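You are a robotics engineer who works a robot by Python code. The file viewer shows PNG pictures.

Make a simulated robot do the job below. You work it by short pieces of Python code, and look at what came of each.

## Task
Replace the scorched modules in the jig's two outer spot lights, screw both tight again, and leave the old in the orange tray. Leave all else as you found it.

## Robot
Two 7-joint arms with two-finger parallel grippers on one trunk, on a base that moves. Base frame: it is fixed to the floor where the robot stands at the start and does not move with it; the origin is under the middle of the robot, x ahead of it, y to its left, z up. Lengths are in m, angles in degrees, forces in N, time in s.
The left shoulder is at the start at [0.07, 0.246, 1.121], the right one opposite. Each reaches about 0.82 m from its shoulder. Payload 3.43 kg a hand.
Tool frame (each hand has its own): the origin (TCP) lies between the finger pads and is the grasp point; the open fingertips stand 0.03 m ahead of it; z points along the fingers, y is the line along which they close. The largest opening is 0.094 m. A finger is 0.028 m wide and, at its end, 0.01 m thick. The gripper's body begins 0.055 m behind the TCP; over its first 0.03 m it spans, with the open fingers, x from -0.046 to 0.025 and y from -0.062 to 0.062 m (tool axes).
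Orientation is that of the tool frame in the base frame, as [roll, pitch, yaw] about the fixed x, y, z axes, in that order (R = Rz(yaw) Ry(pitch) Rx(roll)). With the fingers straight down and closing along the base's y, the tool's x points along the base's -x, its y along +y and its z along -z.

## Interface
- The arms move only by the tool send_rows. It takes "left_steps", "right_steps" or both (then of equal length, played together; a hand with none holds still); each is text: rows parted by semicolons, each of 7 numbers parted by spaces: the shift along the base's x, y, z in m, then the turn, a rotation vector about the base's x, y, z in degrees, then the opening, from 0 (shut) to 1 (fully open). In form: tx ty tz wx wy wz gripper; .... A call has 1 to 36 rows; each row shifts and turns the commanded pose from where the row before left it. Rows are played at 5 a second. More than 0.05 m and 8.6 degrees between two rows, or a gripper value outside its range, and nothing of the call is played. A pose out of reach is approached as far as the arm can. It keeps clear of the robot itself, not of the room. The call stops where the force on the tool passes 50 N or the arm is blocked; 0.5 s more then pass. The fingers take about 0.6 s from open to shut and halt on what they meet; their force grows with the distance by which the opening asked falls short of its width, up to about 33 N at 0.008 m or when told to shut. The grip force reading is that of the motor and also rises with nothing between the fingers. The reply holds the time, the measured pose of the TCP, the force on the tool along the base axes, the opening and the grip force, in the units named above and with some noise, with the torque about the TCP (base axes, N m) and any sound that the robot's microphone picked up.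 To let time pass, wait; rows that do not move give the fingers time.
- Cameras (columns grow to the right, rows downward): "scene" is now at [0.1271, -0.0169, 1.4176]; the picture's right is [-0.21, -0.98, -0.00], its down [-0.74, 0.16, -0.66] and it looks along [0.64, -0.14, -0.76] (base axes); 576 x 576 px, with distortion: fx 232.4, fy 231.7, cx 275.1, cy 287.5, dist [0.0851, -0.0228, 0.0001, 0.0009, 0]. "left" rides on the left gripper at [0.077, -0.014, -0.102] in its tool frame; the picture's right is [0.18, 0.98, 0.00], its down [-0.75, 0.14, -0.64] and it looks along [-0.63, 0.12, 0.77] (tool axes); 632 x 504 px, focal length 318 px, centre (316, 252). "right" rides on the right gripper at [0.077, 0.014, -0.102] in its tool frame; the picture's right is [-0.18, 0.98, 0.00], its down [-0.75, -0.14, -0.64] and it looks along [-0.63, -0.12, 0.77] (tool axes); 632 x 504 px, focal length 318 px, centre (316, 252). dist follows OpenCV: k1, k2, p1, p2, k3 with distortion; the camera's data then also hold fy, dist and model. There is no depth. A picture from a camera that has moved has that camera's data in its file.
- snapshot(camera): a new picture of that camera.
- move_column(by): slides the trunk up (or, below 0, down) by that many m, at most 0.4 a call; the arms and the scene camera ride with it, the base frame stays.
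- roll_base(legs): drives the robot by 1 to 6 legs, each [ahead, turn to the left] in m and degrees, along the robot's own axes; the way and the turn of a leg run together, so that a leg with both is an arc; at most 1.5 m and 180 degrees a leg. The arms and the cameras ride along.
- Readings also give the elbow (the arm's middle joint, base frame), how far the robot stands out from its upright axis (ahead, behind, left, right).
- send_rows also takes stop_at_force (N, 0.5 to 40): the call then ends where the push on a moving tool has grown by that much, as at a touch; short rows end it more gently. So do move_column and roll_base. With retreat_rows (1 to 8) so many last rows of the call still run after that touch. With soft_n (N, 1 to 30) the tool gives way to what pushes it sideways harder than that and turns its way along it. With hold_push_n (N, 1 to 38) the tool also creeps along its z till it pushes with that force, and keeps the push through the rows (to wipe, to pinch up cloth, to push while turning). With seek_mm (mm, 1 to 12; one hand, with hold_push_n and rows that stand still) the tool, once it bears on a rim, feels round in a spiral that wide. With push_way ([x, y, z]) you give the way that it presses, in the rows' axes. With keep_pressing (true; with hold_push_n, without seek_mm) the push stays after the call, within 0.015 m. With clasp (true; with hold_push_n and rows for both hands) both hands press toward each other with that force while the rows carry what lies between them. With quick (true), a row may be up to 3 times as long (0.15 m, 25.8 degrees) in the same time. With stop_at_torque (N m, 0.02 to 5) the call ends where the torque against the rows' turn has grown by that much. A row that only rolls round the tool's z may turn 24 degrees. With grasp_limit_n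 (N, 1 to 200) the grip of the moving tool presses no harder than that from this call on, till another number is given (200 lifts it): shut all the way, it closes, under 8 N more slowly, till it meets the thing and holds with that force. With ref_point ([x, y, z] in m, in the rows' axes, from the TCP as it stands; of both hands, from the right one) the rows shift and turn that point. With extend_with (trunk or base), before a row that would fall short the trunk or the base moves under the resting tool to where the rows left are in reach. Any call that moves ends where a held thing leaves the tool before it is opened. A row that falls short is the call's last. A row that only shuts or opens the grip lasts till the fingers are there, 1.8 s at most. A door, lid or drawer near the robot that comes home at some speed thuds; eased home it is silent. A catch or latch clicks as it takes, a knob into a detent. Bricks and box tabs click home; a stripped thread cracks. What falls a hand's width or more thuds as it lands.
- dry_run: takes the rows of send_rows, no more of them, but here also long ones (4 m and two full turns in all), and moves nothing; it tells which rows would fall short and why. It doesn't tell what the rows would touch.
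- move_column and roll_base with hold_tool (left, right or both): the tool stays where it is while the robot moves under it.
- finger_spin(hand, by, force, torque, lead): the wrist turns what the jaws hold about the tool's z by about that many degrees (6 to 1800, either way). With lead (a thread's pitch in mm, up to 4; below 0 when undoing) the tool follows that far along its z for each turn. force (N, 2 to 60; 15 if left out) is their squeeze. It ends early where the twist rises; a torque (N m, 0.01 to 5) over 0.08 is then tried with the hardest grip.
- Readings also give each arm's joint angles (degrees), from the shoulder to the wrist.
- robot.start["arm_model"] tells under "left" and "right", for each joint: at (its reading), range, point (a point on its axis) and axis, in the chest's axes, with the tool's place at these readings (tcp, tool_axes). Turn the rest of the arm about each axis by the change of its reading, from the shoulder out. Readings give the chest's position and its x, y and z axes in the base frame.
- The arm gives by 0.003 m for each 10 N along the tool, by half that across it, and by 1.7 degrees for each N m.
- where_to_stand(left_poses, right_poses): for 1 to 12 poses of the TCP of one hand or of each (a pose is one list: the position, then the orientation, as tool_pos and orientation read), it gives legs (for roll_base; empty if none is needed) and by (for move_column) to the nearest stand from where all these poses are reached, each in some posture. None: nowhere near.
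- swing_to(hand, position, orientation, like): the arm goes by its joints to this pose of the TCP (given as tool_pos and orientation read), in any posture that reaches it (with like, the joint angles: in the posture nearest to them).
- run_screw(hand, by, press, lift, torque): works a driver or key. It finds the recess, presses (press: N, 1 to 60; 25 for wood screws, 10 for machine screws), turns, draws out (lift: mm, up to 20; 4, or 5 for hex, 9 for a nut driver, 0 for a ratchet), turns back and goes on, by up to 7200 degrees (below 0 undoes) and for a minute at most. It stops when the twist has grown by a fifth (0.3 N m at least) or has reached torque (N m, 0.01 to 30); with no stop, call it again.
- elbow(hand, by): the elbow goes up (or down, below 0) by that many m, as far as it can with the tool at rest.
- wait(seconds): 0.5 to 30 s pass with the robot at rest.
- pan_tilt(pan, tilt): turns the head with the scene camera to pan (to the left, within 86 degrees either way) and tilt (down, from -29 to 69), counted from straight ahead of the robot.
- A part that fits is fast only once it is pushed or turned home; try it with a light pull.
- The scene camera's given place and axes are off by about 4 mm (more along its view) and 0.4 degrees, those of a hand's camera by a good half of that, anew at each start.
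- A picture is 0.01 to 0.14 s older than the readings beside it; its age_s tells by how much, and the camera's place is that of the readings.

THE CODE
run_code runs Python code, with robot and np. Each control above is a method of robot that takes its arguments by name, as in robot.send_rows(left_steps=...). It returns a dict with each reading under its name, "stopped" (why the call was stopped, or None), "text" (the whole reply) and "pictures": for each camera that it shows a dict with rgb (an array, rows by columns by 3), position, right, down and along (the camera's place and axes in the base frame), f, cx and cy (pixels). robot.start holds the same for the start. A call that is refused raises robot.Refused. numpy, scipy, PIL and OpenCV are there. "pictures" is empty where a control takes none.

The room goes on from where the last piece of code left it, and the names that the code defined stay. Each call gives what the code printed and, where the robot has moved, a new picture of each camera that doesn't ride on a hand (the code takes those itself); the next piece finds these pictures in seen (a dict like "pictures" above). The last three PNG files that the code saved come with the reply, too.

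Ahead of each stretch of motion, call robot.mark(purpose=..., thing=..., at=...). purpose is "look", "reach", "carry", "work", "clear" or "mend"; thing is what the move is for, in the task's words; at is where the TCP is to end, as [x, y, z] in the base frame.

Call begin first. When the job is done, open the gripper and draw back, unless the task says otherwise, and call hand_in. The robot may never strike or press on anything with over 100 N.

Request:
begin()

```text
The code runs in /workdir/runs/start0.
t: 0.0
left_tool_pos: [0.4975, -0.0196, 1.0602]
left_orientation: [-179.9, 0.0, 180.0]
left_ft_force: [0.1, 0.1, 0.1]
left_moment: [0.02, 0.0, 0.0]
left_opening: 0.0937
left_grasp_force: 0.1
left_joint angles: [146.7, -9.4, 35.7, 79.3, 10.3, -81.4, 63.0]
left_elbow: [0.2445, 0.1813, 1.3435]
right_tool_pos: [0.4056, -0.4256, 1.0456]
right_orientation: [180.0, -0.1, 179.9]
right_ft_force: [-0.1, -0.1, -0.7]
right_moment: [0.0, 0.02, -0.01]
right_opening: 0.0941
right_grasp_force: 0.1
right_joint angles: [167.3, 0.4, -30.4, 112.7, 25.3, -66.0, -15.9]
right_elbow: [0.1578, -0.2628, 1.3982]
trunk travel left (down, up): [-0.701, 0.139]
robot x, y, heading: [-0.0014, 0.001, -0.1]
stands out: [0.556, 0.272, 0.309, 0.486]
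chest position: [-0.0001, 0.0001, 1.1205]
chest axes: [[1.0, 0.0, -0.0001], [0.0, 1.0, 0.0001], [0.0001, -0.0001, 1.0]]
head pan, tilt: [-12.2, 49.1]
at 0 s; pictures: scene
```

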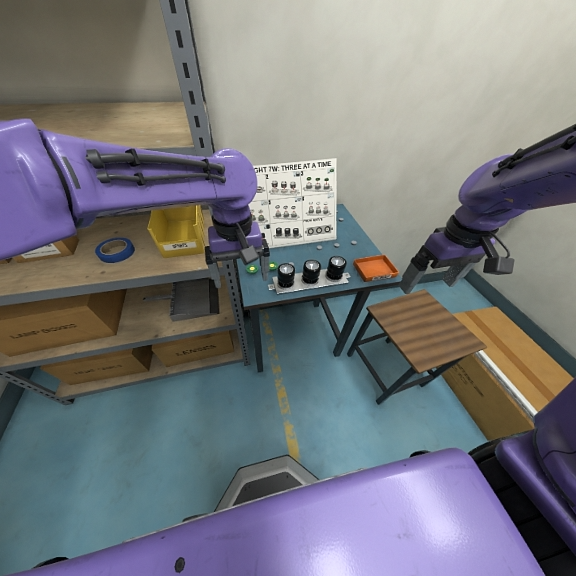

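```python
from PIL import Image
import cv2, json
print(robot.start.keys())
print(robot.start['text'])
print(robot.start['arm_model'])
def save(p,name,crop=None,s=1):
    im=Image.fromarray(p['rgb'])
    if crop: im=im.crop(crop)
    if s!=1: im=im.resize((int(im.width*s),int(im.height*s)),Image.LANCZOS)
    im.save(name)
P={}
for c in ['scene','left','right']:
    r=robot.snapshot(camera=c); P[c]=r['pictures'][c]
    print({k:v for k,v in P[c].items() if k!='rgb'})
save(P['scene'],'s.png',(220,140,420,320),5)
save(P['left'],'l.png',None,2)
save(P['right'],'r.png',None,2)
```

```text
dict_keys(['stopped', 'text', 't', 'left_tool_pos', 'left_orientation', 'left_ft_force', 'left_moment', 'left_opening', 'left_grasp_force', 'left_joint angles', 'left_elbow', 'right_tool_pos', 'right_orientation', 'right_ft_force', 'right_moment', 'right_opening', 'right_grasp_force', 'right_joint angles', 'right_elbow', 'trunk travel left (down, up)', 'robot x, y, heading', 'stands out', 'chest position', 'chest axes', 'head pan, tilt', 'pictures', 'arm_model'])
t: 0.0
left_tool_pos: [0.4975, -0.0196, 1.0602]
left_orientation: [-179.9, 0.0, 180.0]
left_ft_force: [0.1, 0.1, 0.1]
left_moment: [0.02, 0.0, 0.0]
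left_opening: 0.0937
left_grasp_force: 0.1
left_joint angles: [146.7, -9.4, 35.7, 79.3, 10.3, -81.4, 63.0]
left_elbow: [0.2445, 0.1813, 1.3435]
right_tool_pos: [0.4056, -0.4256, 1.0456]
right_orientation: [180.0, -0.1, 179.9]
right_ft_force: [-0.1, -0.1, -0.7]
right_moment: [0.0, 0.02, -0.01]
right_opening: 0.0941
right_grasp_force: 0.1
right_joint angles: [167.3, 0.4, -30.4, 112.7, 25.3, -66.0, -15.9]
right_elbow: [0.1578, -0.2628, 1.3982]
trunk travel left (down, up): [-0.701, 0.139]
robot x, y, heading: [-0.0014, 0.001, -0.1]
stands out: [0.556, 0.272, 0.309, 0.486]
chest position: [-0.0001, 0.0001, 1.1205]
chest axes: [[1.0, 0.0, -0.0001], [0.0, 1.0, 0.0001], [0.0001, -0.0001, 1.0]]
head pan, tilt: [-12.2, 49.1]
{'left': {'at': [146.73, -9.39, 35.7, 79.29, 10.28, -81.35, 63.01], 'range': [[-66.0, 170.0], [-23.0, 147.0], [-147.0, 147.0], [2.0, 144.0], [-164.0, 164.0], [-164.0, 164.0], [-172.0, 172.0]], 'point': [[0.0699, 0.1772, 0.0001], [0.0699, 0.2464, 0.0], [0.1169, 0.2323, 0.0717], [0.2451, 0.1822, 0.2233], [0.3341, 0.1168, 0.2115], [0.4971, -0.0188, 0.129], [0.4971, -0.0188, 0.074]], 'axis': [[0.0, -1.0, 0.0001], [-0.8361, 0.0001, 0.5485], [-0.5412, 0.163, -0.8249], [0.5606, 0.8012, -0.2094], [-0.7164, 0.596, 0.3625], [-0.7718, -0.3927, 0.5001], [-0.0002, 0.0004, 1.0]], 'slides': [False, False, False, False, False, False, False], 'tcp': [0.4971, -0.0188, -0.061], 'tool_axes': [[-1.0, 0.0002, -0.0002], [0.0002, 1.0, -0.0004], [0.0002, -0.0004, -1.0]]}, 'right': {'at': [167.28, 0.38, -30.37, 112.72, 25.29, -65.99, -15.89], 'range': [[-66.0, 170.0], [-23.0, 147.0], [-147.0, 147.0], [2.0, 144.0], [-164.0, 164.0], [-164.0, 164.0], [-172.0, 172.0]], 'point': [[0.0699, -0.1769, 0.0001], [0.0699, -0.2461, 0.0001], [0.089, -0.2467, 0.0848], [0.1585, -0.263, 0.2768], [0.2481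, -0.3186, 0.2419], [0.4052, -0.4241, 0.1157], [0.4052, -0.4241, 0.0607]], 'axis': [[0.0, -1.0, 0.0001], [0.9755, 0.0, -0.2201], [0.2201, -0.0066, 0.9754], [0.4944, 0.8627, -0.1058], [0.6906, -0.4638, -0.5549], [-0.237, -0.833, -0.5], [0.0003, -0.0002, -1.0]], 'slides': [False, False, False, False, False, False, False], 'tcp': [0.4052, -0.4242, -0.0743], 'tool_axes': [[-1.0, 0.0001, -0.0003], [0.0001, 1.0, -0.0002], [0.0003, -0.0002, -1.0]]}}
{'position': array([ 0.1271, -0.0169,  1.4176]), 'right': array([-2.114e-01, -9.774e-01, -1.000e-04]), 'down': array([-0.7383,  0.1598, -0.6552]), 'along': array([ 0.6404, -0.1385, -0.7554]), 'f': 232.4, 'cx': 275.1, 'cy': 287.5, 'fy': 231.7, 'dist': array([ 0.0851, -0.0228,  0.0001,  0.0009,  0.    ]), 'model': 'radial', 'age_s': 0.05}
{'position': array([ 0.4207, -0.0339,  1.1611]), 'right': array([-1.841e-01,  9.829e-01,  1.000e-04]), 'down': array([0.7537, 0.1412, 0.6419]), 'along': array([ 0.6309,  0.1182, -0.7668]), 'f': 318.0, 'cx': 316.0, 'cy': 252.0, 'age_s': 0.026}
{'position': array([ 0.3287, -0.4087,  1.1498]), 'right': array([1.838e-01, 9.830e-01, 3.000e-04]), 'down': array([ 0.7534, -0.141 ,  0.6422]), 'along': array([ 0.6313, -0.1177, -0.7665]), 'f': 318.0, 'cx': 316.0, 'cy': 252.0, 'age_s': 0.049}
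at 0 s; pictures: s.png, l.png, r.png
```

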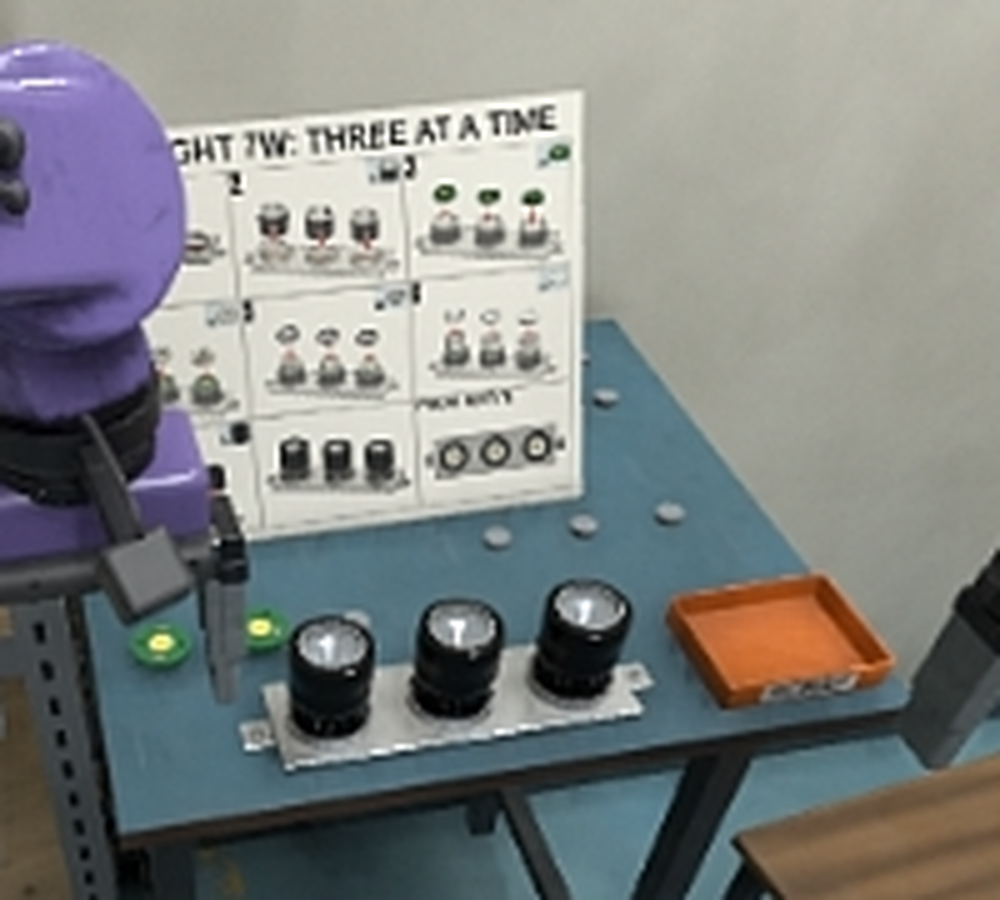

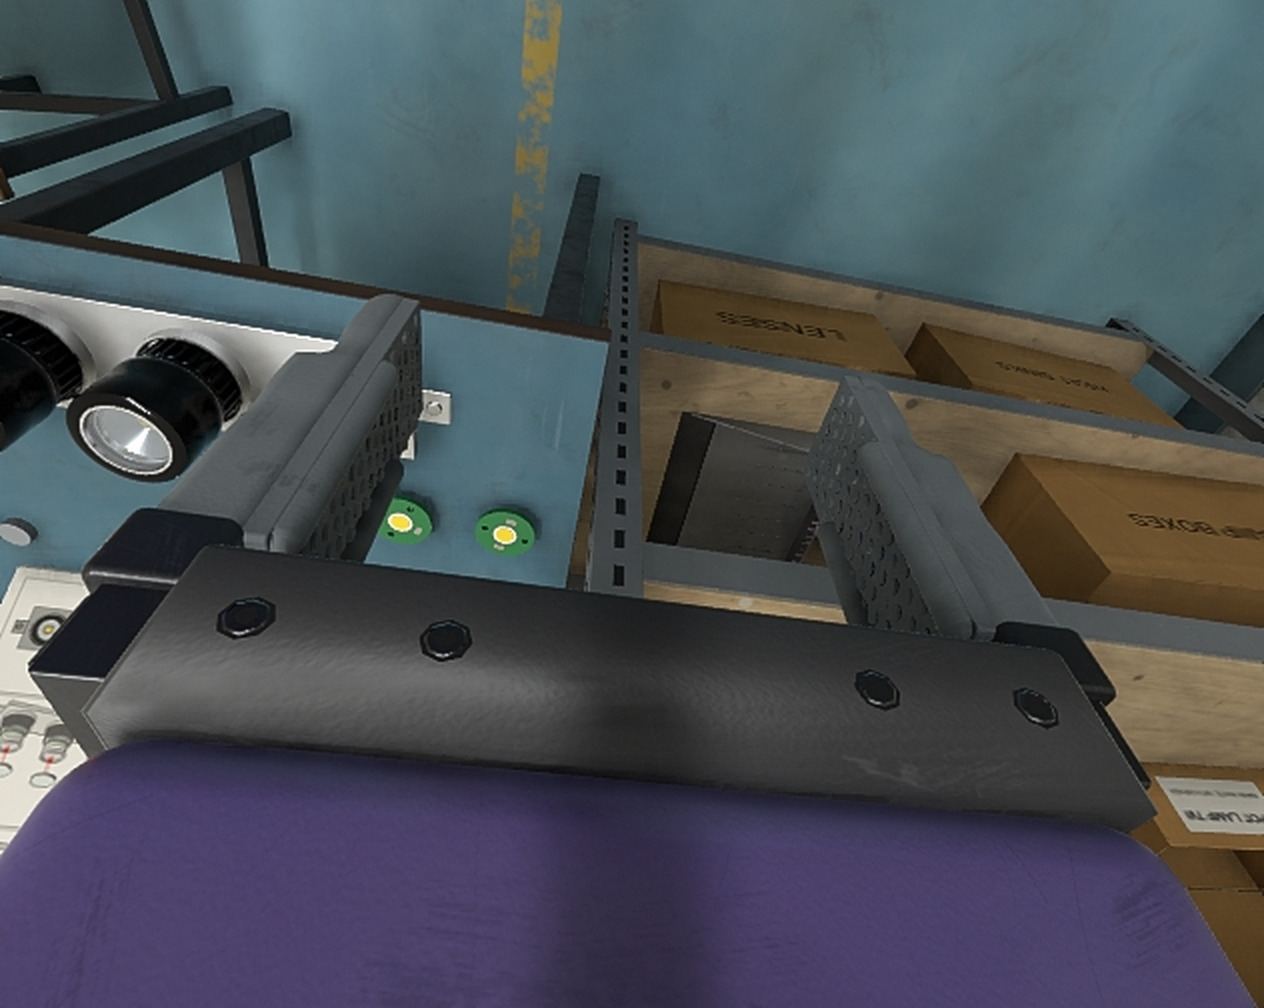

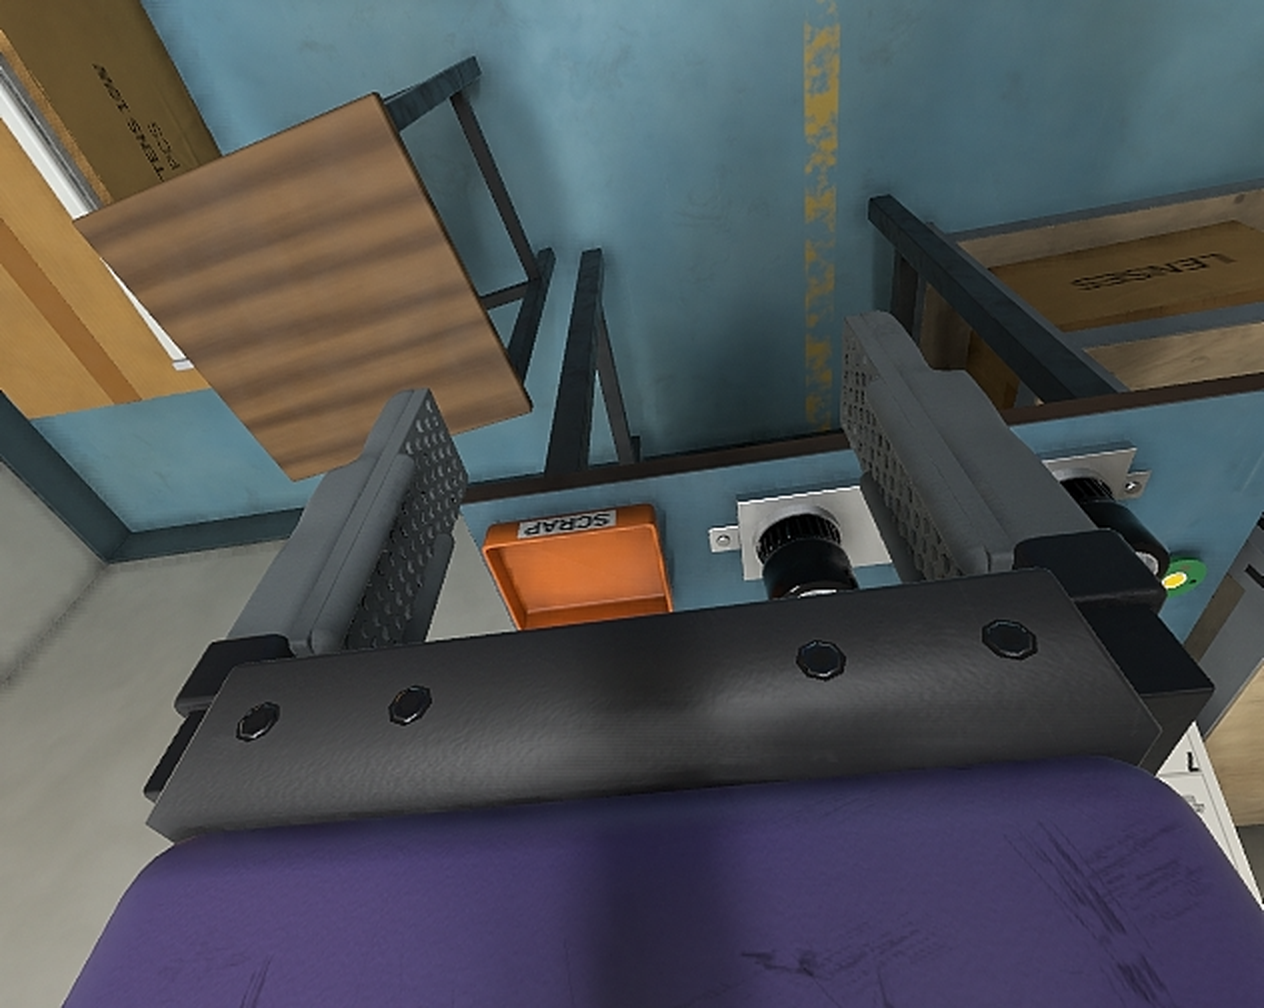

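```python
from scipy.spatial.transform import Rotation as Rot
def ray(p,u,v):
    fy=p.get('fy',p['f'])
    if 'dist' in p:
        K=np.array([[p['f'],0,p['cx']],[0,fy,p['cy']],[0,0,1]])
        x,y=cv2.undistortPoints(np.array([[[u,v]]],float),K,np.array(p['dist'],float))[0,0]
    else:
        x,y=(u-p['cx'])/p['f'],(v-p['cy'])/fy
    d=np.array(p['right'])*x+np.array(p['down'])*y+np.array(p['along'])
    return np.array(p['position']),d/np.linalg.norm(d)
def onz(p,u,v,z):
    o,d=ray(p,u,v); return o+d*(z-o[2])/d[2]
def proj(p,X):
    X=np.atleast_2d(X)-np.array(p['position'])
    c=np.stack([X@np.array(p['right']),X@np.array(p['down']),X@np.array(p['along'])],1)
    fy=p.get('fy',p['f'])
    K=np.array([[p['f'],0,p['cx']],[0,fy,p['cy']],[0,0,1]])
    uv,_=cv2.projectPoints(c,np.zeros(3),np.zeros(3),K,np.array(p.get('dist',np.zeros(5)),float))
    return uv[:,0,:]
def tri(*obs):
    A=np.zeros((3,3));b=np.zeros(3);R=[]
    for p,u,v in obs:
        o,d=ray(p,u,v);M=np.eye(3)-np.outer(d,d);A+=M;b+=M@o;R.append((o,M))
    X=np.linalg.solve(A,b)
    return X,[round(float(np.linalg.norm(M@(X-o))),4) for o,M in R]
np.set_printoptions(precision=4,suppress=True)
S,L,R_=P['scene'],P['left'],P['right']
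def sc(x,y): return (S,220+x/5-0.4,140+y/5-0.4)
def lc(x,y): return (L,x/2-.25,y/2-.25)
def rc(x,y): return (R_,x/2-.25,y/2-.25)
print('left screw',tri(sc(257,737),lc(435,408),rc(1131,486)))
print('right screw',tri(sc(636,677),rc(723,540)))
print('modA',tri(sc(161,643),lc(505,535)))
print('modB',tri(sc(260,628),lc(400,523)))
print('left top',tri(sc(331,643),lc(125,438)))
print('tray corner',tri(sc(730,688),rc(657,520)))
save(P['left'],'l.png',(0,130,300,330),4)
save(P['left'],'l2.png',(0,270,60,410),7)
save(P['scene'],'s.png',(245,150,345,255),9)
```

```text
left screw (array([ 0.6588, -0.1187,  0.8018]), [0.0039, 0.0018, 0.0029])
right screw (array([ 0.6596, -0.4015,  0.7993]), [0.0034, 0.0034])
modA (array([ 0.7522, -0.0657,  0.8131]), [0.0024, 0.0024])
modB (array([ 0.7272, -0.1344,  0.8393]), [0.0025, 0.0025])
left top (array([ 0.5113, -0.1261,  1.0402]), [0.0084, 0.0084])
tray corner (array([ 0.6138, -0.4449,  0.8219]), [0.0013, 0.0013])
at 0 s; pictures: l.png, l2.png, s.png
```

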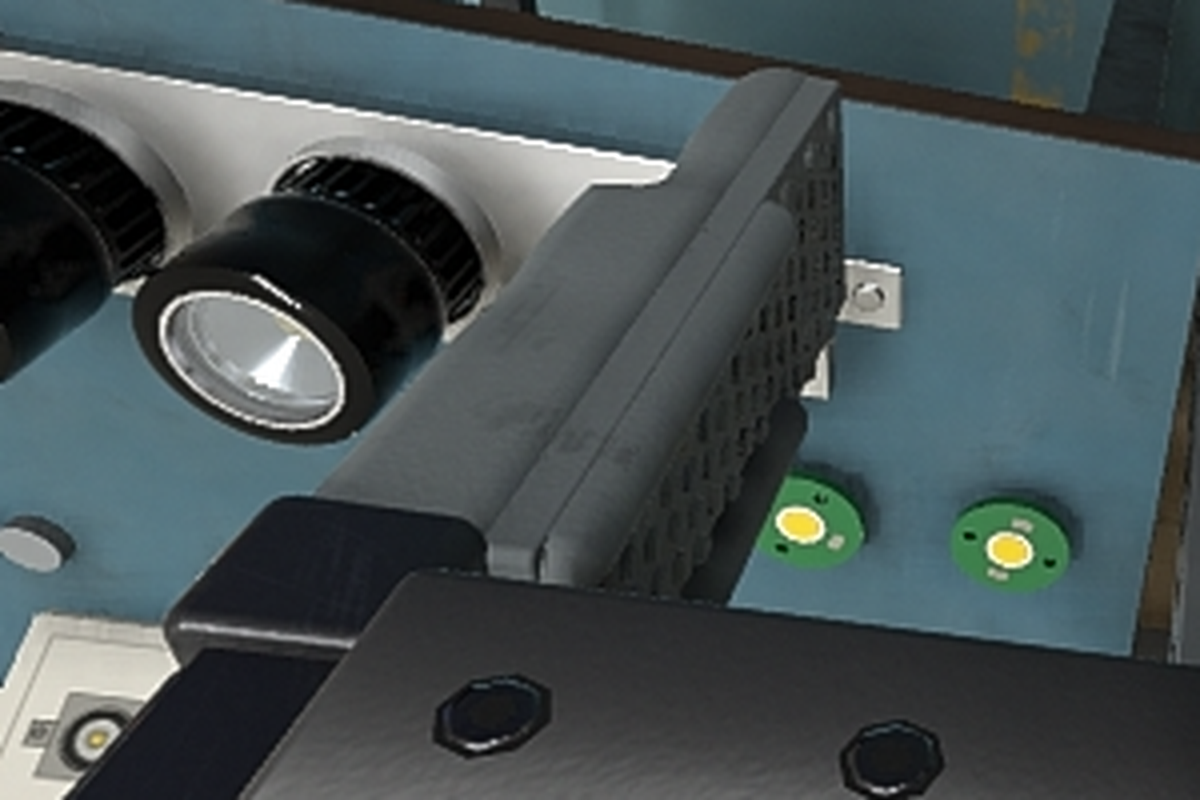

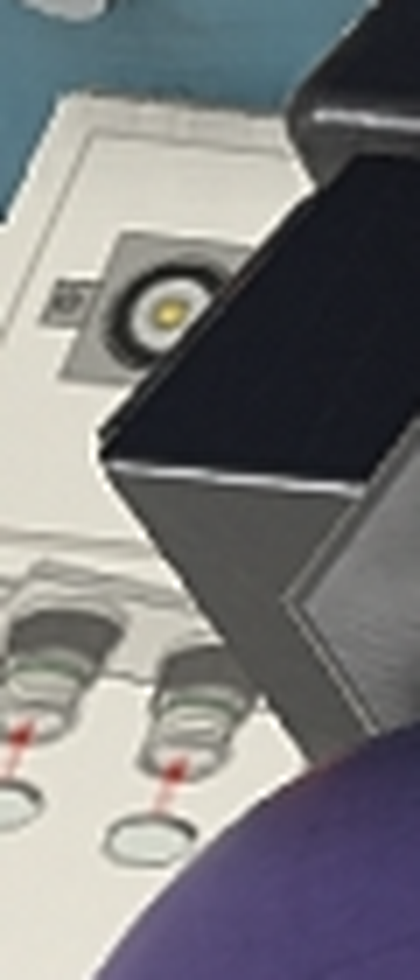

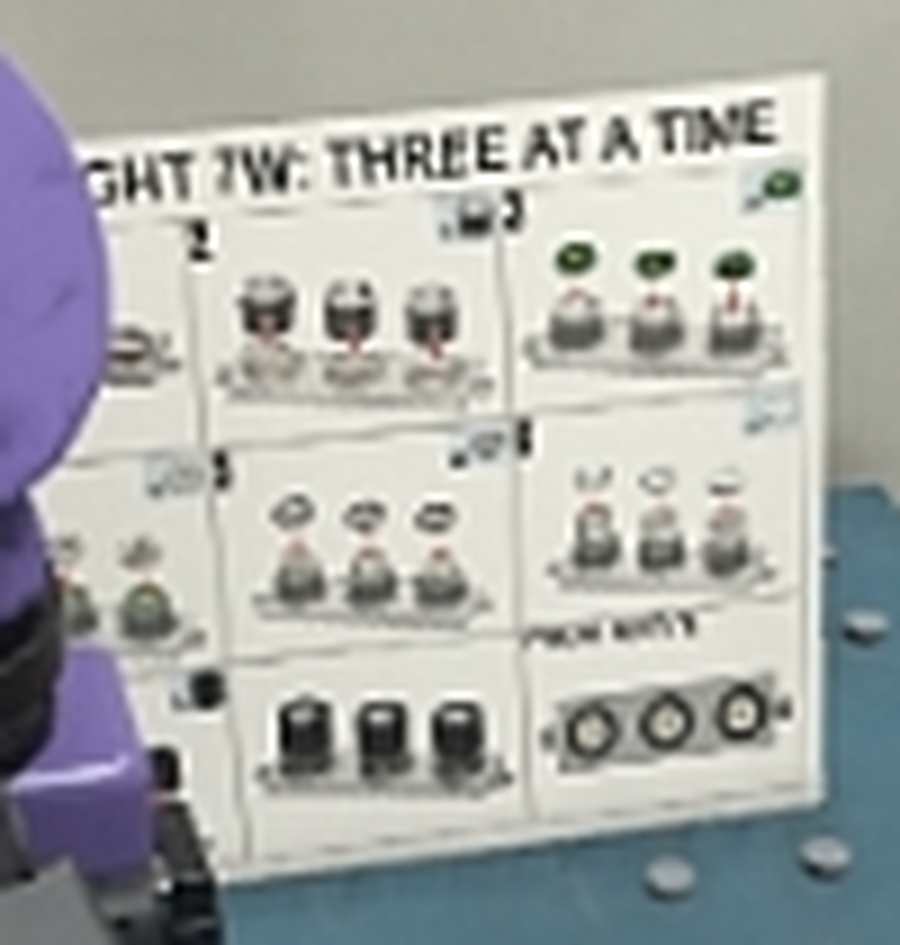

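```python
print('mid top',tri(sc(459,626),lc(125,438)))
for n,(x,y) in dict(d1=(497,538),d2=(583,526),d3=(669,514),d4=(606,399),d5=(586,360),d0=(355,620),modA=(161,643),modB=(260,628)).items():
    print(n,onz(*sc(x,y),0.805))
print('left cam disc',onz(*lc(14,533),0.805), onz(*lc(505,535),0.808), onz(*lc(400,523),0.808))
for n,(x,y) in dict(posterR=(583,495),posterL=(250,540),tFL=(120,835),tFR=(905,700),tBR=(612,320),tray1=(730,708),tray2=(885,682)).items():
    print(n,onz(*sc(x,y),0.797))
for n,(x,y) in dict(l=(331,643),m=(459,626),r=(590,604)).items():
    print(n,onz(*sc(x,y),0.875))
print('stool',tri((S,367,307),rc(530,409)),tri((S,425,290),rc(292,478)),tri((S,416,371),rc(377,94)),tri((S,486,346),rc(74,220)))
print('shelf post foot',onz(S,247,365,0),onz(*lc(626,222),0))
print('table legs',onz(S,260,371,0),onz(S,337,355,0))
print('base front',onz(S,240,467,0.25),onz(S,290,456,0.25),onz(S,240,467,0.15),onz(S,290,456,0.15))
print('stool legs',onz(S,378,403,0),onz(S,349,355,0),onz(S,422,385,0))
save(S,'s.png',None,2)
```

```text
mid top (array([ 0.64  , -0.248 ,  0.8975]), [0.0013, 0.0013])
d1 [ 0.822  -0.3505  0.805 ]
d2 [ 0.8211 -0.4239  0.805 ]
d3 [ 0.82   -0.4979  0.805 ]
d4 [ 0.989  -0.5123  0.805 ]
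d5 [ 1.0548 -0.519   0.805 ]
d0 [ 0.7526 -0.2129  0.805 ]
modA [ 0.759 -0.064  0.805]
modB [ 0.7593 -0.14    0.805 ]
left cam disc [ 0.8277 -0.435   0.805 ] [ 0.7584 -0.0685  0.808 ] [ 0.7606 -0.1458  0.808 ]
posterR [ 0.8694 -0.4447  0.797 ]
posterL [ 0.8726 -0.1548  0.797 ]
tFL [ 0.5935 -0.0116  0.797 ]
tFR [ 0.5953 -0.5749  0.797 ]
tBR [ 1.1296 -0.5777  0.797 ]
tray1 [ 0.6141 -0.453   0.797 ]
tray2 [ 0.6144 -0.5711  0.797 ]
l [ 0.6629 -0.1692  0.875 ]
m [ 0.6604 -0.2572  0.875 ]
r [ 0.662  -0.3507  0.875 ]
stool (array([ 0.7104, -0.6092,  0.4709]), [0.0023, 0.0023]) (array([ 0.7781, -0.9848,  0.4323]), [0.0035, 0.0035]) (array([ 0.3728, -0.647 ,  0.4752]), [0.0042, 0.0042]) (array([ 0.4149, -0.9866,  0.4813]), [0.0039, 0.0039])
shelf post foot [0.7412 0.0291 0.    ] [0.7496 0.0163 0.    ]
table legs [ 0.6872 -0.0435  0.    ] [ 0.6866 -0.5417  0.    ]
base front [0.2416 0.0983 0.25  ] [ 0.2324 -0.1     0.25  ] [0.2514 0.1082 0.15  ] [ 0.2415 -0.1071  0.15  ]
stool legs [ 0.3828 -0.652   0.    ] [ 0.6716 -0.6159  0.    ] [ 0.4234 -0.944   0.    ]
at 0 s; pictures: s.png
```

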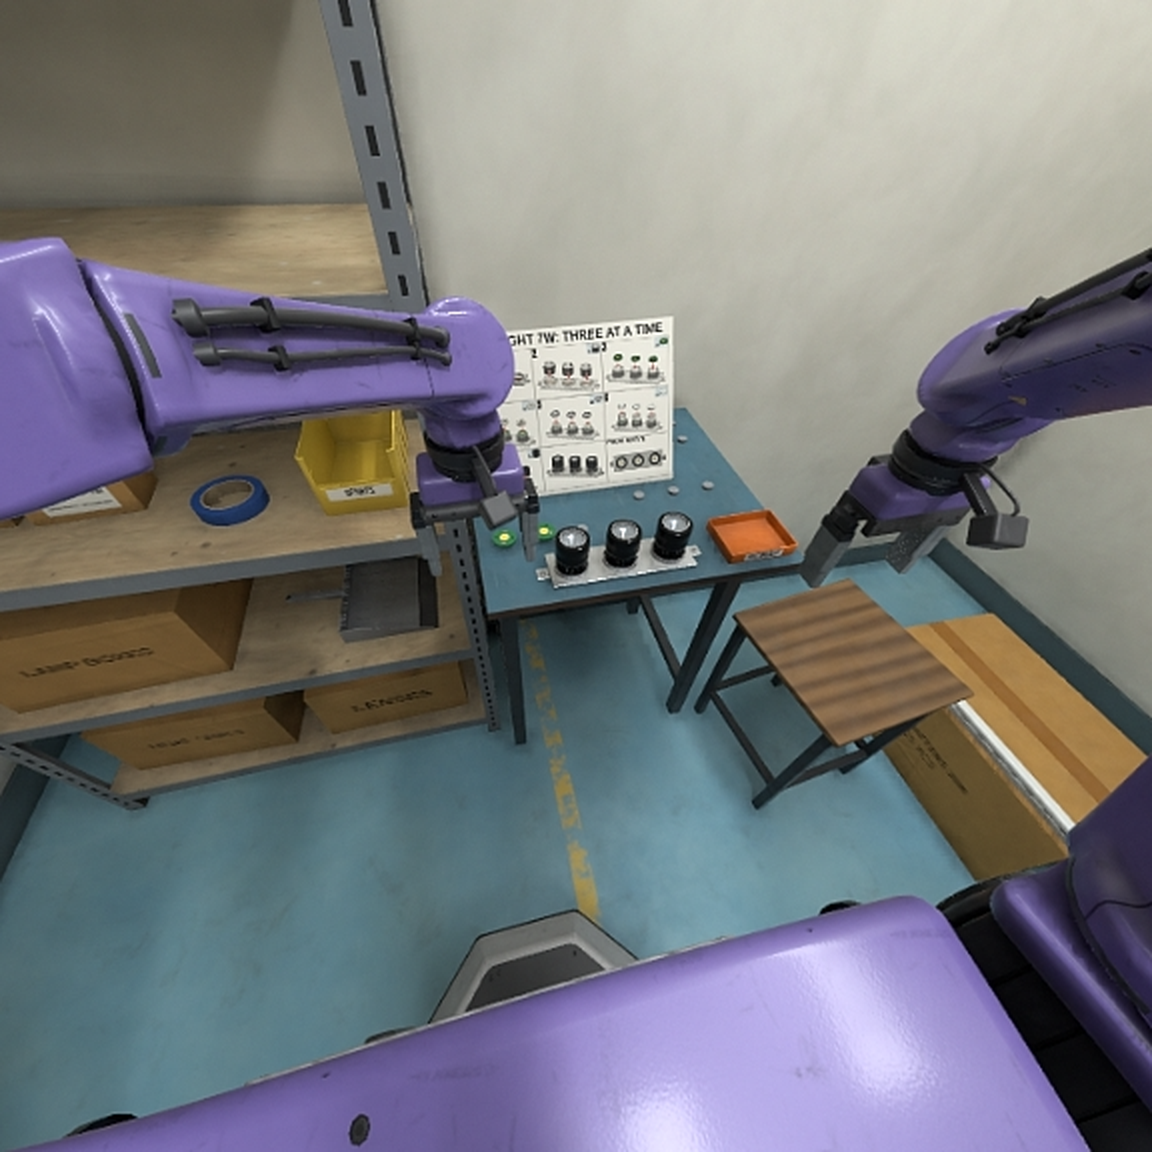

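```python
def Rof(rpy): return Rot.from_euler('xyz',rpy,degrees=True)
def state(n=1,cam='right'):
    rs=[robot.snapshot(camera=cam) for _ in range(n)]
    return rs
r=robot.snapshot(camera='left'); print(r.keys()); print(r['text'])
CAM={'left':dict(p=[0.077,-0.014,-0.102]),'right':dict(p=[0.077,0.014,-0.102])}
for h in CAM:
    Rt=Rof(robot.start[h+'_orientation']).as_matrix()
    CAM[h]['ax']={k:Rt.T@P[h][k] for k in ['right','down','along']}
    print(h,CAM[h]['ax'],Rt.T@(P[h]['position']-np.array(robot.start[h+'_tool_pos'])))
def camat(h,pos,Rm):
    d={k:Rm@v for k,v in CAM[h]['ax'].items()}; d.update(position=np.array(pos)+Rm@np.array(CAM[h]['p']),f=318.,cx=316.,cy=252.); return d
def toolR(psi,th=0):
    psi,th=np.radians([psi,th]); h=np.array([np.cos(psi),np.sin(psi),0]);Z=np.array([0,0,1.])
    z=h*np.sin(th)-Z*np.cos(th); x=-h*np.cos(th)-Z*np.sin(th); return np.stack([x,np.cross(z,x),z],1)
o,d=ray(*sc(583,91)); print('poster top',o+d*(-0.4447-o[1])/d[1])
for n,(u,v) in dict(shelf3=(200,268),shelf4=(170,148)).items():
    o,d=ray(S,u,v); print(n,o+d*(0.74-o[0])/d[0])
Rm=toolR(-60,55); C=np.array([0.50,0.14,0.98]); pos=C-Rm@np.array(CAM['left']['p']); print(pos, Rot.from_matrix(Rm).as_euler('xyz',degrees=True))
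c=camat('left',pos,Rm)
im=L['rgb'].copy()
pts=[[.66,-.17,.8],[.66,-.17,.85],[.66,-.17,.89],[.66,-.35,.8],[.66,-.35,.85],[.66,-.35,.89],[.76,-.066,.81],[.76,-.142,.81],[.87,-.09,.8],[.87,-.445,.8],[.9,-.09,1.04],[.9,-.445,1.04]]
for u,v in proj(c,np.array(pts)): cv2.circle(im,(int(u),int(v)),4,(255,0,0),-1)
Image.fromarray(im).save('l.png')
print(robot.where_to_stand(right_poses=[[.76,-.066,.83,180,0,180],[.66,-.17,.97,180,0,180],[.66,-.35,.86,180,0,180],[.66,-.51,.84,180,0,180],[.82,-.5,.84,180,0,180],[.82,-.35,.95,180,0,180]])['text'])
```

```text
dict_keys(['stopped', 'text', 'taken', 'pictures'])
taken
left {'right': array([ 0.1841,  0.9829, -0.0018]), 'down': array([-0.7537,  0.1401, -0.6421]), 'along': array([-0.6309,  0.1195,  0.7666])} [ 0.0768 -0.0145 -0.1009]
right {'right': array([-0.1821,  0.9833, -0.0006]), 'down': array([-0.7525, -0.1397, -0.6435]), 'along': array([-0.6328, -0.1166,  0.7654])} [ 0.0771  0.0168 -0.1041]
poster top [ 1.017  -0.4447  1.0586]
shelf3 [0.74   0.1116 0.8597]
shelf4 [0.74   0.0861 1.2196]
[0.576  0.0364 0.9846] [180.  55. 120.]
legs: [[0.0, -18.4], [0.2372, 0.0], [0.0, 33.4]]
by: 0.0
at 0 s; pictures: scene, l.png
```

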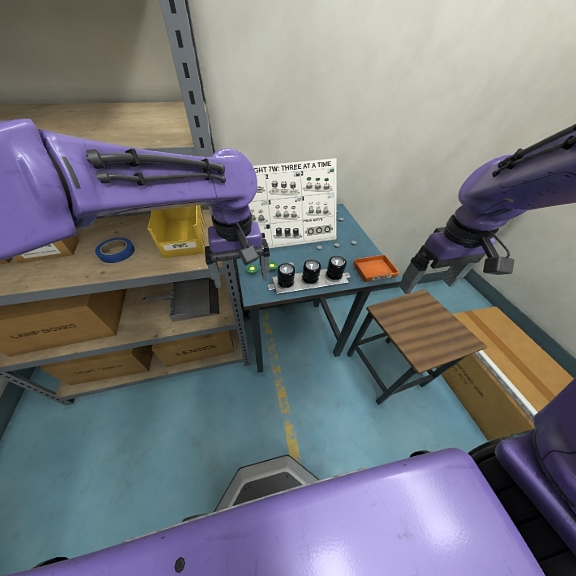

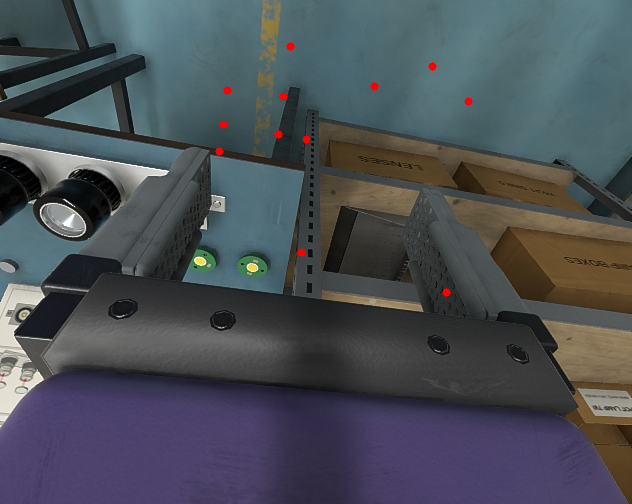

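```python
last=robot.start
GR={'left':1.0,'right':1.0}
def pose(h): return np.array(last[h+'_tool_pos']),Rof(last[h+'_orientation']).as_matrix()
def fmt(rows): return '; '.join(' '.join('%.5f'%x for x in r) for r in rows)
def path(p0,R0,g0,wps,v=0.035,w=7.5,blend=0.03,nmin=2):
    # wps: list of (pos,R,g); polyline with rounded corners, eased in and out
    ps=[np.array(p0,float)];Rs=[Rot.from_matrix(R0)];gs=[g0]
    for p,Rm,g in wps:
        ps.append(np.array(p,float));Rs.append(Rs[-1] if Rm is None else Rot.from_matrix(Rm));gs.append(gs[-1] if g is None else g)
    cost=[max(np.linalg.norm(ps[i+1]-ps[i])/v,np.degrees((Rs[i+1]*Rs[i].inv()).magnitude())/w,1e-3) for i in range(len(wps))]
    T=np.r_[0,np.cumsum(cost)]
    n=max(nmin,int(np.ceil(T[-1]+1.2)))
    wt=np.ones(n)
    if n>=3: wt[0]=wt[-1]=0.4
    ts=np.cumsum(wt)/wt.sum()*T[-1]
    from scipy.spatial.transform import Slerp
    sl=Slerp(T,Rot.concatenate(Rs)); PS=np.array(ps)
    def lin(t): return np.array([np.interp(t,T,PS[:,k]) for k in range(3)])
    def at(t):
        for i in range(1,len(wps)):
            a=min(0.45,blend/max(np.linalg.norm(ps[i]-ps[i-1]),1e-6))*cost[i-1]; b=min(0.45,blend/max(np.linalg.norm(ps[i+1]-ps[i]),1e-6))*cost[i]
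            if T[i]-a<t<T[i]+b:
                s=(t-T[i]+a)/(a+b); return (1-s)**2*lin(T[i]-a)+2*s*(1-s)*ps[i]+s*s*lin(T[i]+b)
        return lin(t)
    rows=[];pp,RR=ps[0],Rs[0]
    for t in ts:
        t=min(t,T[-1]);p=at(t);Rn=sl(t)
        rows.append(np.r_[p-pp,np.degrees((Rn*RR.inv()).as_rotvec()),np.interp(t,T,gs)]);pp,RR=p,Rn
    return rows
Rm=toolR(-65,55); C=np.array([0.52,0.14,0.98]); posL=C-Rm@np.array(CAM['left']['p'])-[0.23,0,0]; print(posL)
rowsL=path(*pose('left'),1.0,[(posL,Rm,1.0)])
print(len(rowsL)); print(robot.dry_run(left_steps=fmt(rowsL))['text'])
```

```text
[0.3567 0.0302 0.9846]
13
left hand would fall short: row 12, 13 (row 12: joint 4 at its end (1 is at the shoulder); short by 0.015 m and 7.0 degrees; the last pose is in reach with the trunk moved by 0.1 m; with extend_with the robot looks for a place from which the rows are in reach)
at 0 s; pictures: scene
```

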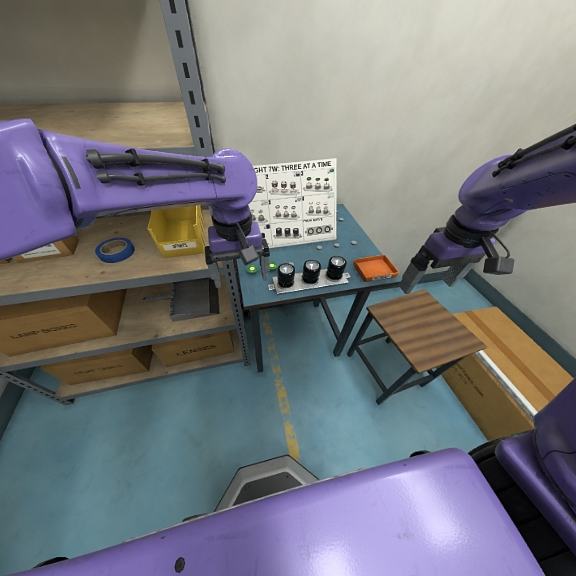

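```python
BX=0.21
Rm=toolR(-66,55); C=np.array([0.535,0.14,0.965]); posL=C-Rm@np.array(CAM['left']['p'])-[BX,0,0]; print(posL)
rowsL=path(*pose('left'),1.0,[(posL,Rm,1.0)])
print(len(rowsL)); print(robot.dry_run(left_steps=fmt(rowsL))['text'])
D=toolR(0)
o=np.array([BX,0,0])
for tgt in [[.66,-.35,.86],[.66,-.17,.86],[.76,-.066,.83],[.66,-.51,.84],[.822,-.35,.83],[.822,-.426,.83],[.822,-.5,.83]]:
    t=np.array(tgt)-o
    print(tgt,robot.dry_run(right_steps=fmt(path(*pose('right'),1.0,[(t+[0,0,.12],D,1),(t,D,1)])))['text'])
```

```text
[0.3897 0.029  0.9696]
13
every row is in reach
[0.66, -0.35, 0.86] every row is in reach
[0.66, -0.17, 0.86] every row is in reach
[0.76, -0.066, 0.83] right hand would fall short: row 12, 13, 14, 15, 16, 17 (row 12: the arm would meet the other arm; short by 0.032 m and 0.0 degrees; the last pose is in reach with the trunk moved by 0.1 m; with extend_with the robot looks for a place from which the rows are in reach)
[0.66, -0.51, 0.84] every row is in reach
[0.822, -0.35, 0.83] every row is in reach
[0.822, -0.426, 0.83] every row is in reach
[0.822, -0.5, 0.83] every row is in reach
at 0 s; pictures: scene
```

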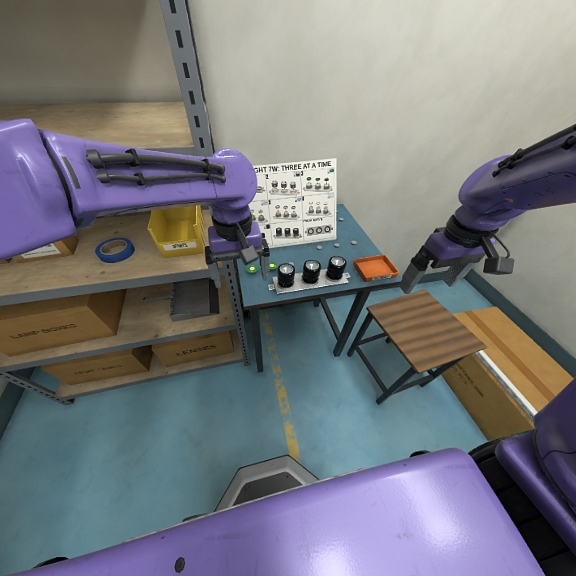

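```python
Rm=toolR(-67,55); C=np.array([0.54,0.16,0.965]); posL=C-Rm@np.array(CAM['left']['p'])-[BX,0,0]
rowsL=path(*pose('left'),1.0,[(posL,Rm,1.0)])
t=robot.dry_run(left_steps=fmt(rowsL))['text']; print(t)
if t.startswith('every'):
    robot.mark(purpose='clear',thing='left hand, out of the way of the jig and shelf',at=posL.tolist())
    last=robot.send_rows(left_steps=fmt(rowsL)); print(last['text'])
    robot.mark(purpose='reach',thing='jig with the spot lights',at=(pose('right')[0]+[BX,0,0]).tolist())
    last=robot.roll_base(legs=[[BX,0]]); print(last['text'])
def snap(c,n=1):
    ps=[robot.snapshot(camera=c)['pictures'][c] for _ in range(n)]
    p=dict(ps[-1])
    if n>1:
        p['rgb']=np.mean([q['rgb'] for q in ps],0).round().astype(np.uint8)
        for k in ['position','right','down','along']: p[k]=np.mean([q[k] for q in ps],0)
        p['sd']=np.std([q['position'] for q in ps],0)
    return p
L1=snap('left',4);R1=snap('right',4);S1=snap('scene',4)
print(L1['sd'],R1['sd'],R1['position'])
Image.fromarray(L1['rgb'][:320,100:560][::-1,::-1]).resize((1380,960),Image.LANCZOS).save('l.png')
save(R1,'r.png',(0,0,632,360),2)
save(S1,'s.png',(220,170,460,390),5)
```

```text
every row is in reach
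t: 3.2
left_tool_pos: [0.3919, 0.0488, 0.9684]
left_orientation: [-180.0, 55.0, 113.0]
left_ft_force: [-0.4, 0.1, 0.2]
left_moment: [0.02, -0.03, -0.02]
left_opening: 0.0937
left_grasp_force: 0.1
left_joint angles: [148.2, 35.6, 22.8, 140.4, -65.2, 13.0, -11.7]
left_elbow: [0.221, 0.4048, 1.3124]
right_tool_pos: [0.4057, -0.4257, 1.0454]
right_orientation: [180.0, -0.1, 179.9]
right_ft_force: [0.0, -0.5, 0.7]
right_moment: [0.02, -0.01, -0.02]
right_opening: 0.0941
right_grasp_force: 0.0
right_joint angles: [167.2, 0.4, -30.4, 112.7, 25.3, -66.0, -15.9]
right_elbow: [0.1578, -0.2648, 1.397]
left joints allow a turn about the tool's z of: [180.0, -340.0]
trunk travel left (down, up): [-0.701, 0.139]
robot x, y, heading: [-0.0014, 0.001, -0.1]
stands out: [0.458, 0.272, 0.48, 0.487]
chest position: [-0.0001, 0.0002, 1.1205]
chest axes: [[1.0, 0.0, -0.0001], [0.0, 1.0, 0.0001], [0.0001, -0.0001, 1.0]]
head pan, tilt: [-12.2, 49.1]
t: 5.2
left_tool_pos: [0.6016, 0.0488, 0.9673]
left_orientation: [-179.7, 54.9, 113.3]
left_ft_force: [0.2, -0.3, 0.1]
left_moment: [-0.02, 0.0, 0.0]
left_opening: 0.0937
left_grasp_force: 0.0
left_joint angles: [148.3, 35.4, 22.8, 140.4, -65.1, 13.1, -11.7]
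left_elbow: [0.4291, 0.4033, 1.3157]
right_tool_pos: [0.6145, -0.4258, 1.0444]
right_orientation: [180.0, -0.2, 179.9]
right_ft_force: [-0.4, 0.5, -0.1]
right_moment: [0.01, 0.02, -0.01]
right_opening: 0.0941
right_grasp_force: 0.0
right_joint angles: [167.2, 0.4, -30.4, 112.7, 25.3, -66.0, -15.9]
right_elbow: [0.3665, -0.2647, 1.3938]
trunk travel left (down, up): [-0.701, 0.139]
robot x, y, heading: [0.2019, -0.0033, -0.2]
stands out: [0.459, 0.272, 0.479, 0.487]
chest position: [0.2107, 0.0, 1.1196]
chest axes: [[1.0, 0.0001, -0.0018], [-0.0001, 1.0, 0.0001], [0.0018, -0.0001, 1.0]]
head pan, tilt: [-12.2, 49.0]
[0. 0. 0.] [0. 0. 0.] [ 0.5384 -0.4085  1.149 ]
at 5 s; pictures: scene, l.png, r.png, s.png
```

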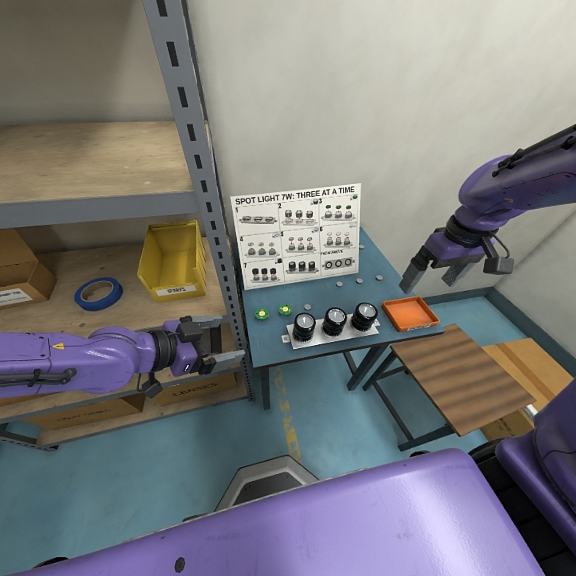

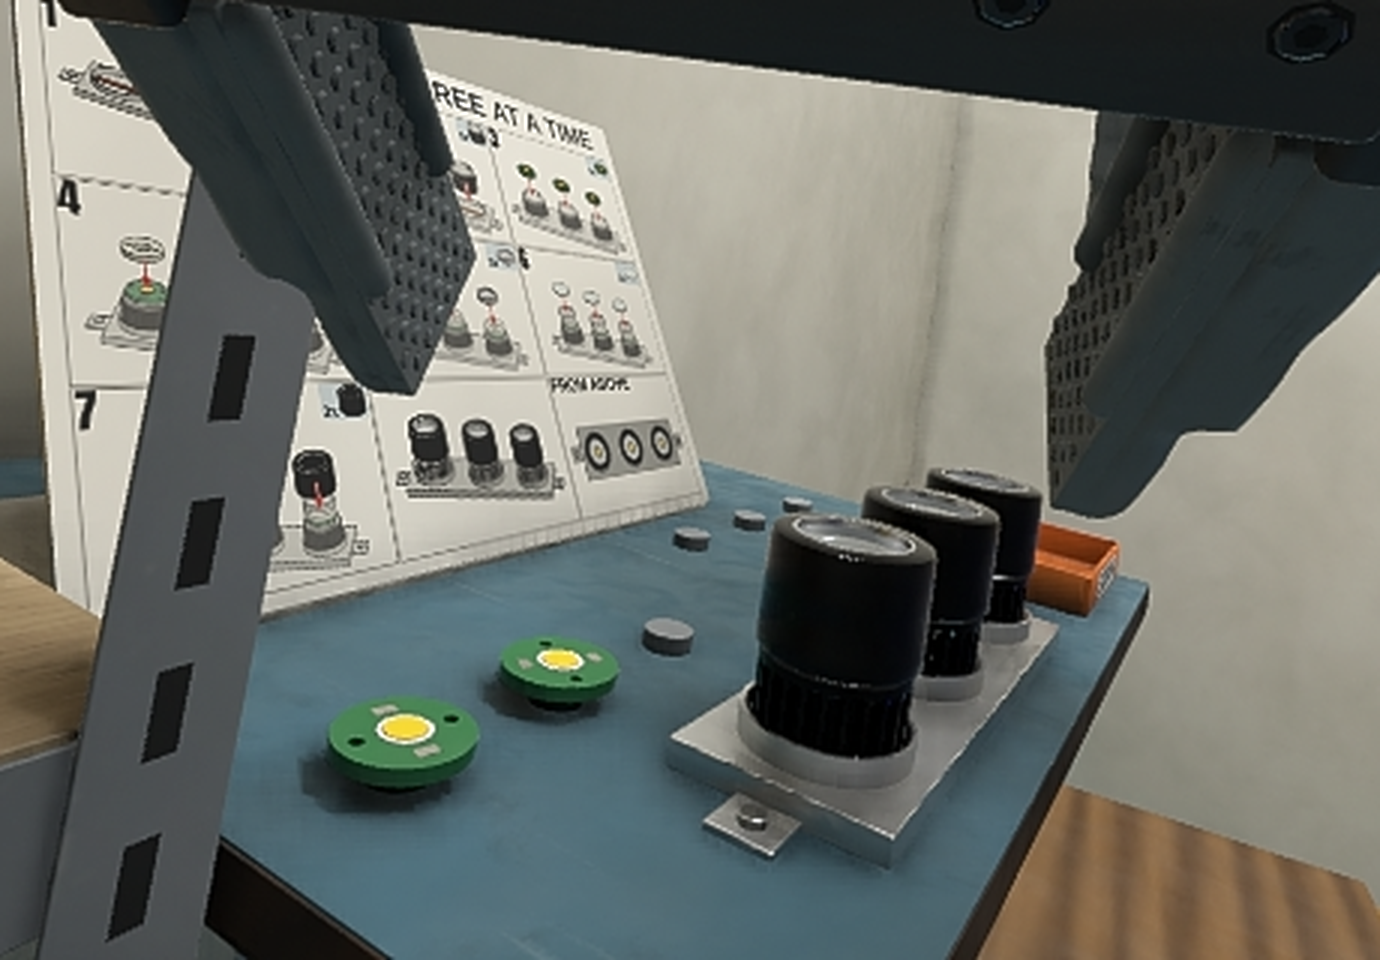

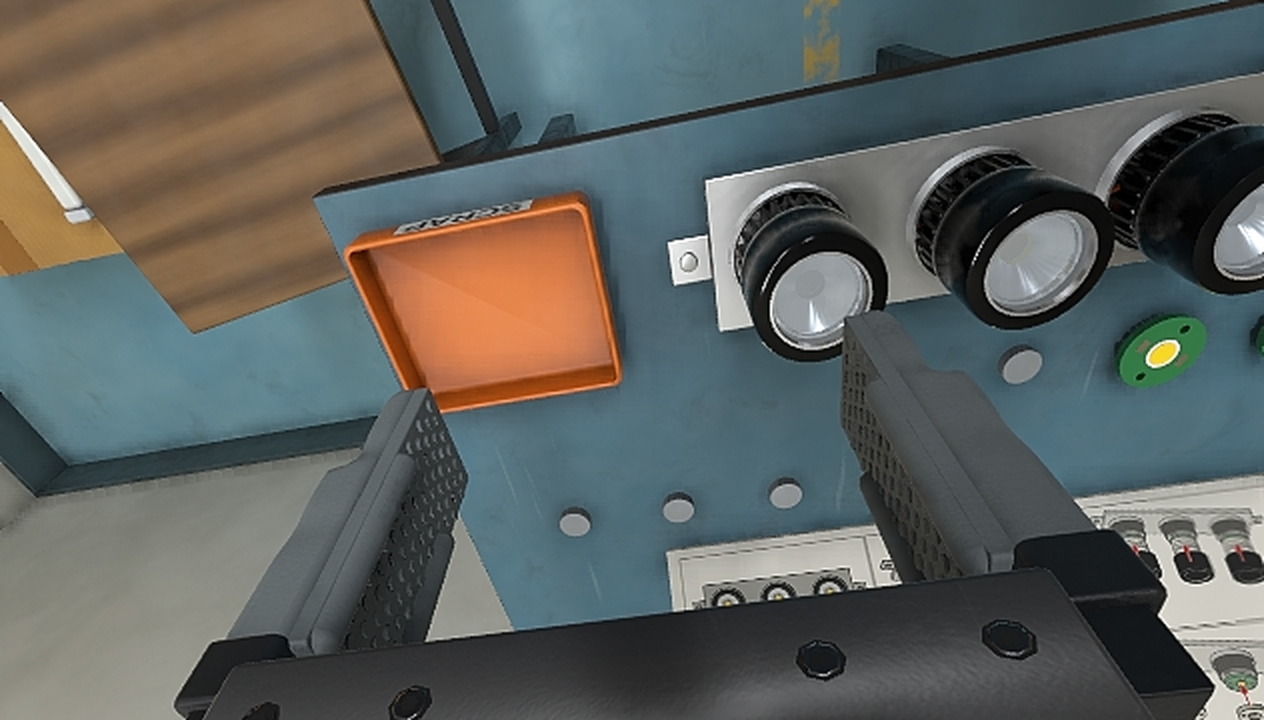

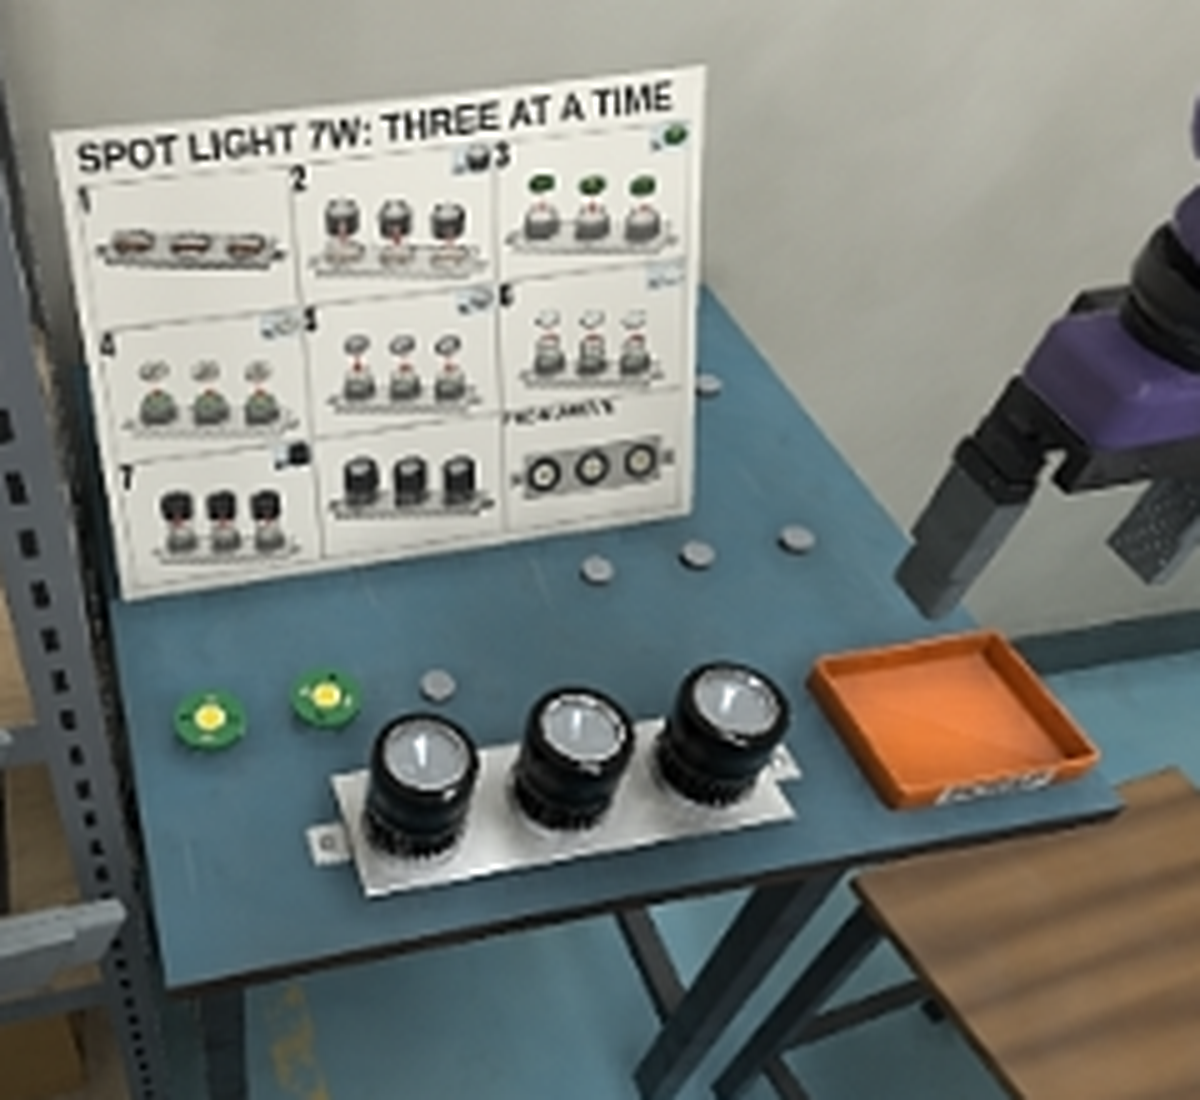

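```python
def zoom(p,box,s,name,flip=False,gamma=1.0):
    a=p['rgb'][box[1]:box[3],box[0]:box[2]]
    if gamma!=1: a=(255*(a/255.)**gamma).astype(np.uint8)
    if flip: a=a[::-1,::-1]
    im=Image.fromarray(a).resize((int(a.shape[1]*s),int(a.shape[0]*s)),Image.BICUBIC)
    if name: im.save(name)
    return im
L1=snap('left',10);R1=snap('right',10)
a=zoom(L1,(480,195,545,310),8,None,True); b=zoom(L1,(335,185,420,290),9,None,True)
im=Image.new('RGB',(a.width+b.width,max(a.height,b.height)));im.paste(a,(0,0));im.paste(b,(a.width,0));im.save('a.png')
zoom(R1,(540,240,632,440),6,'b.png',True)
zoom(R1,(330,40,632,210),4.5,'c.png',False,0.7)
```

```text
at 5 s; pictures: a.png, b.png, c.png
```

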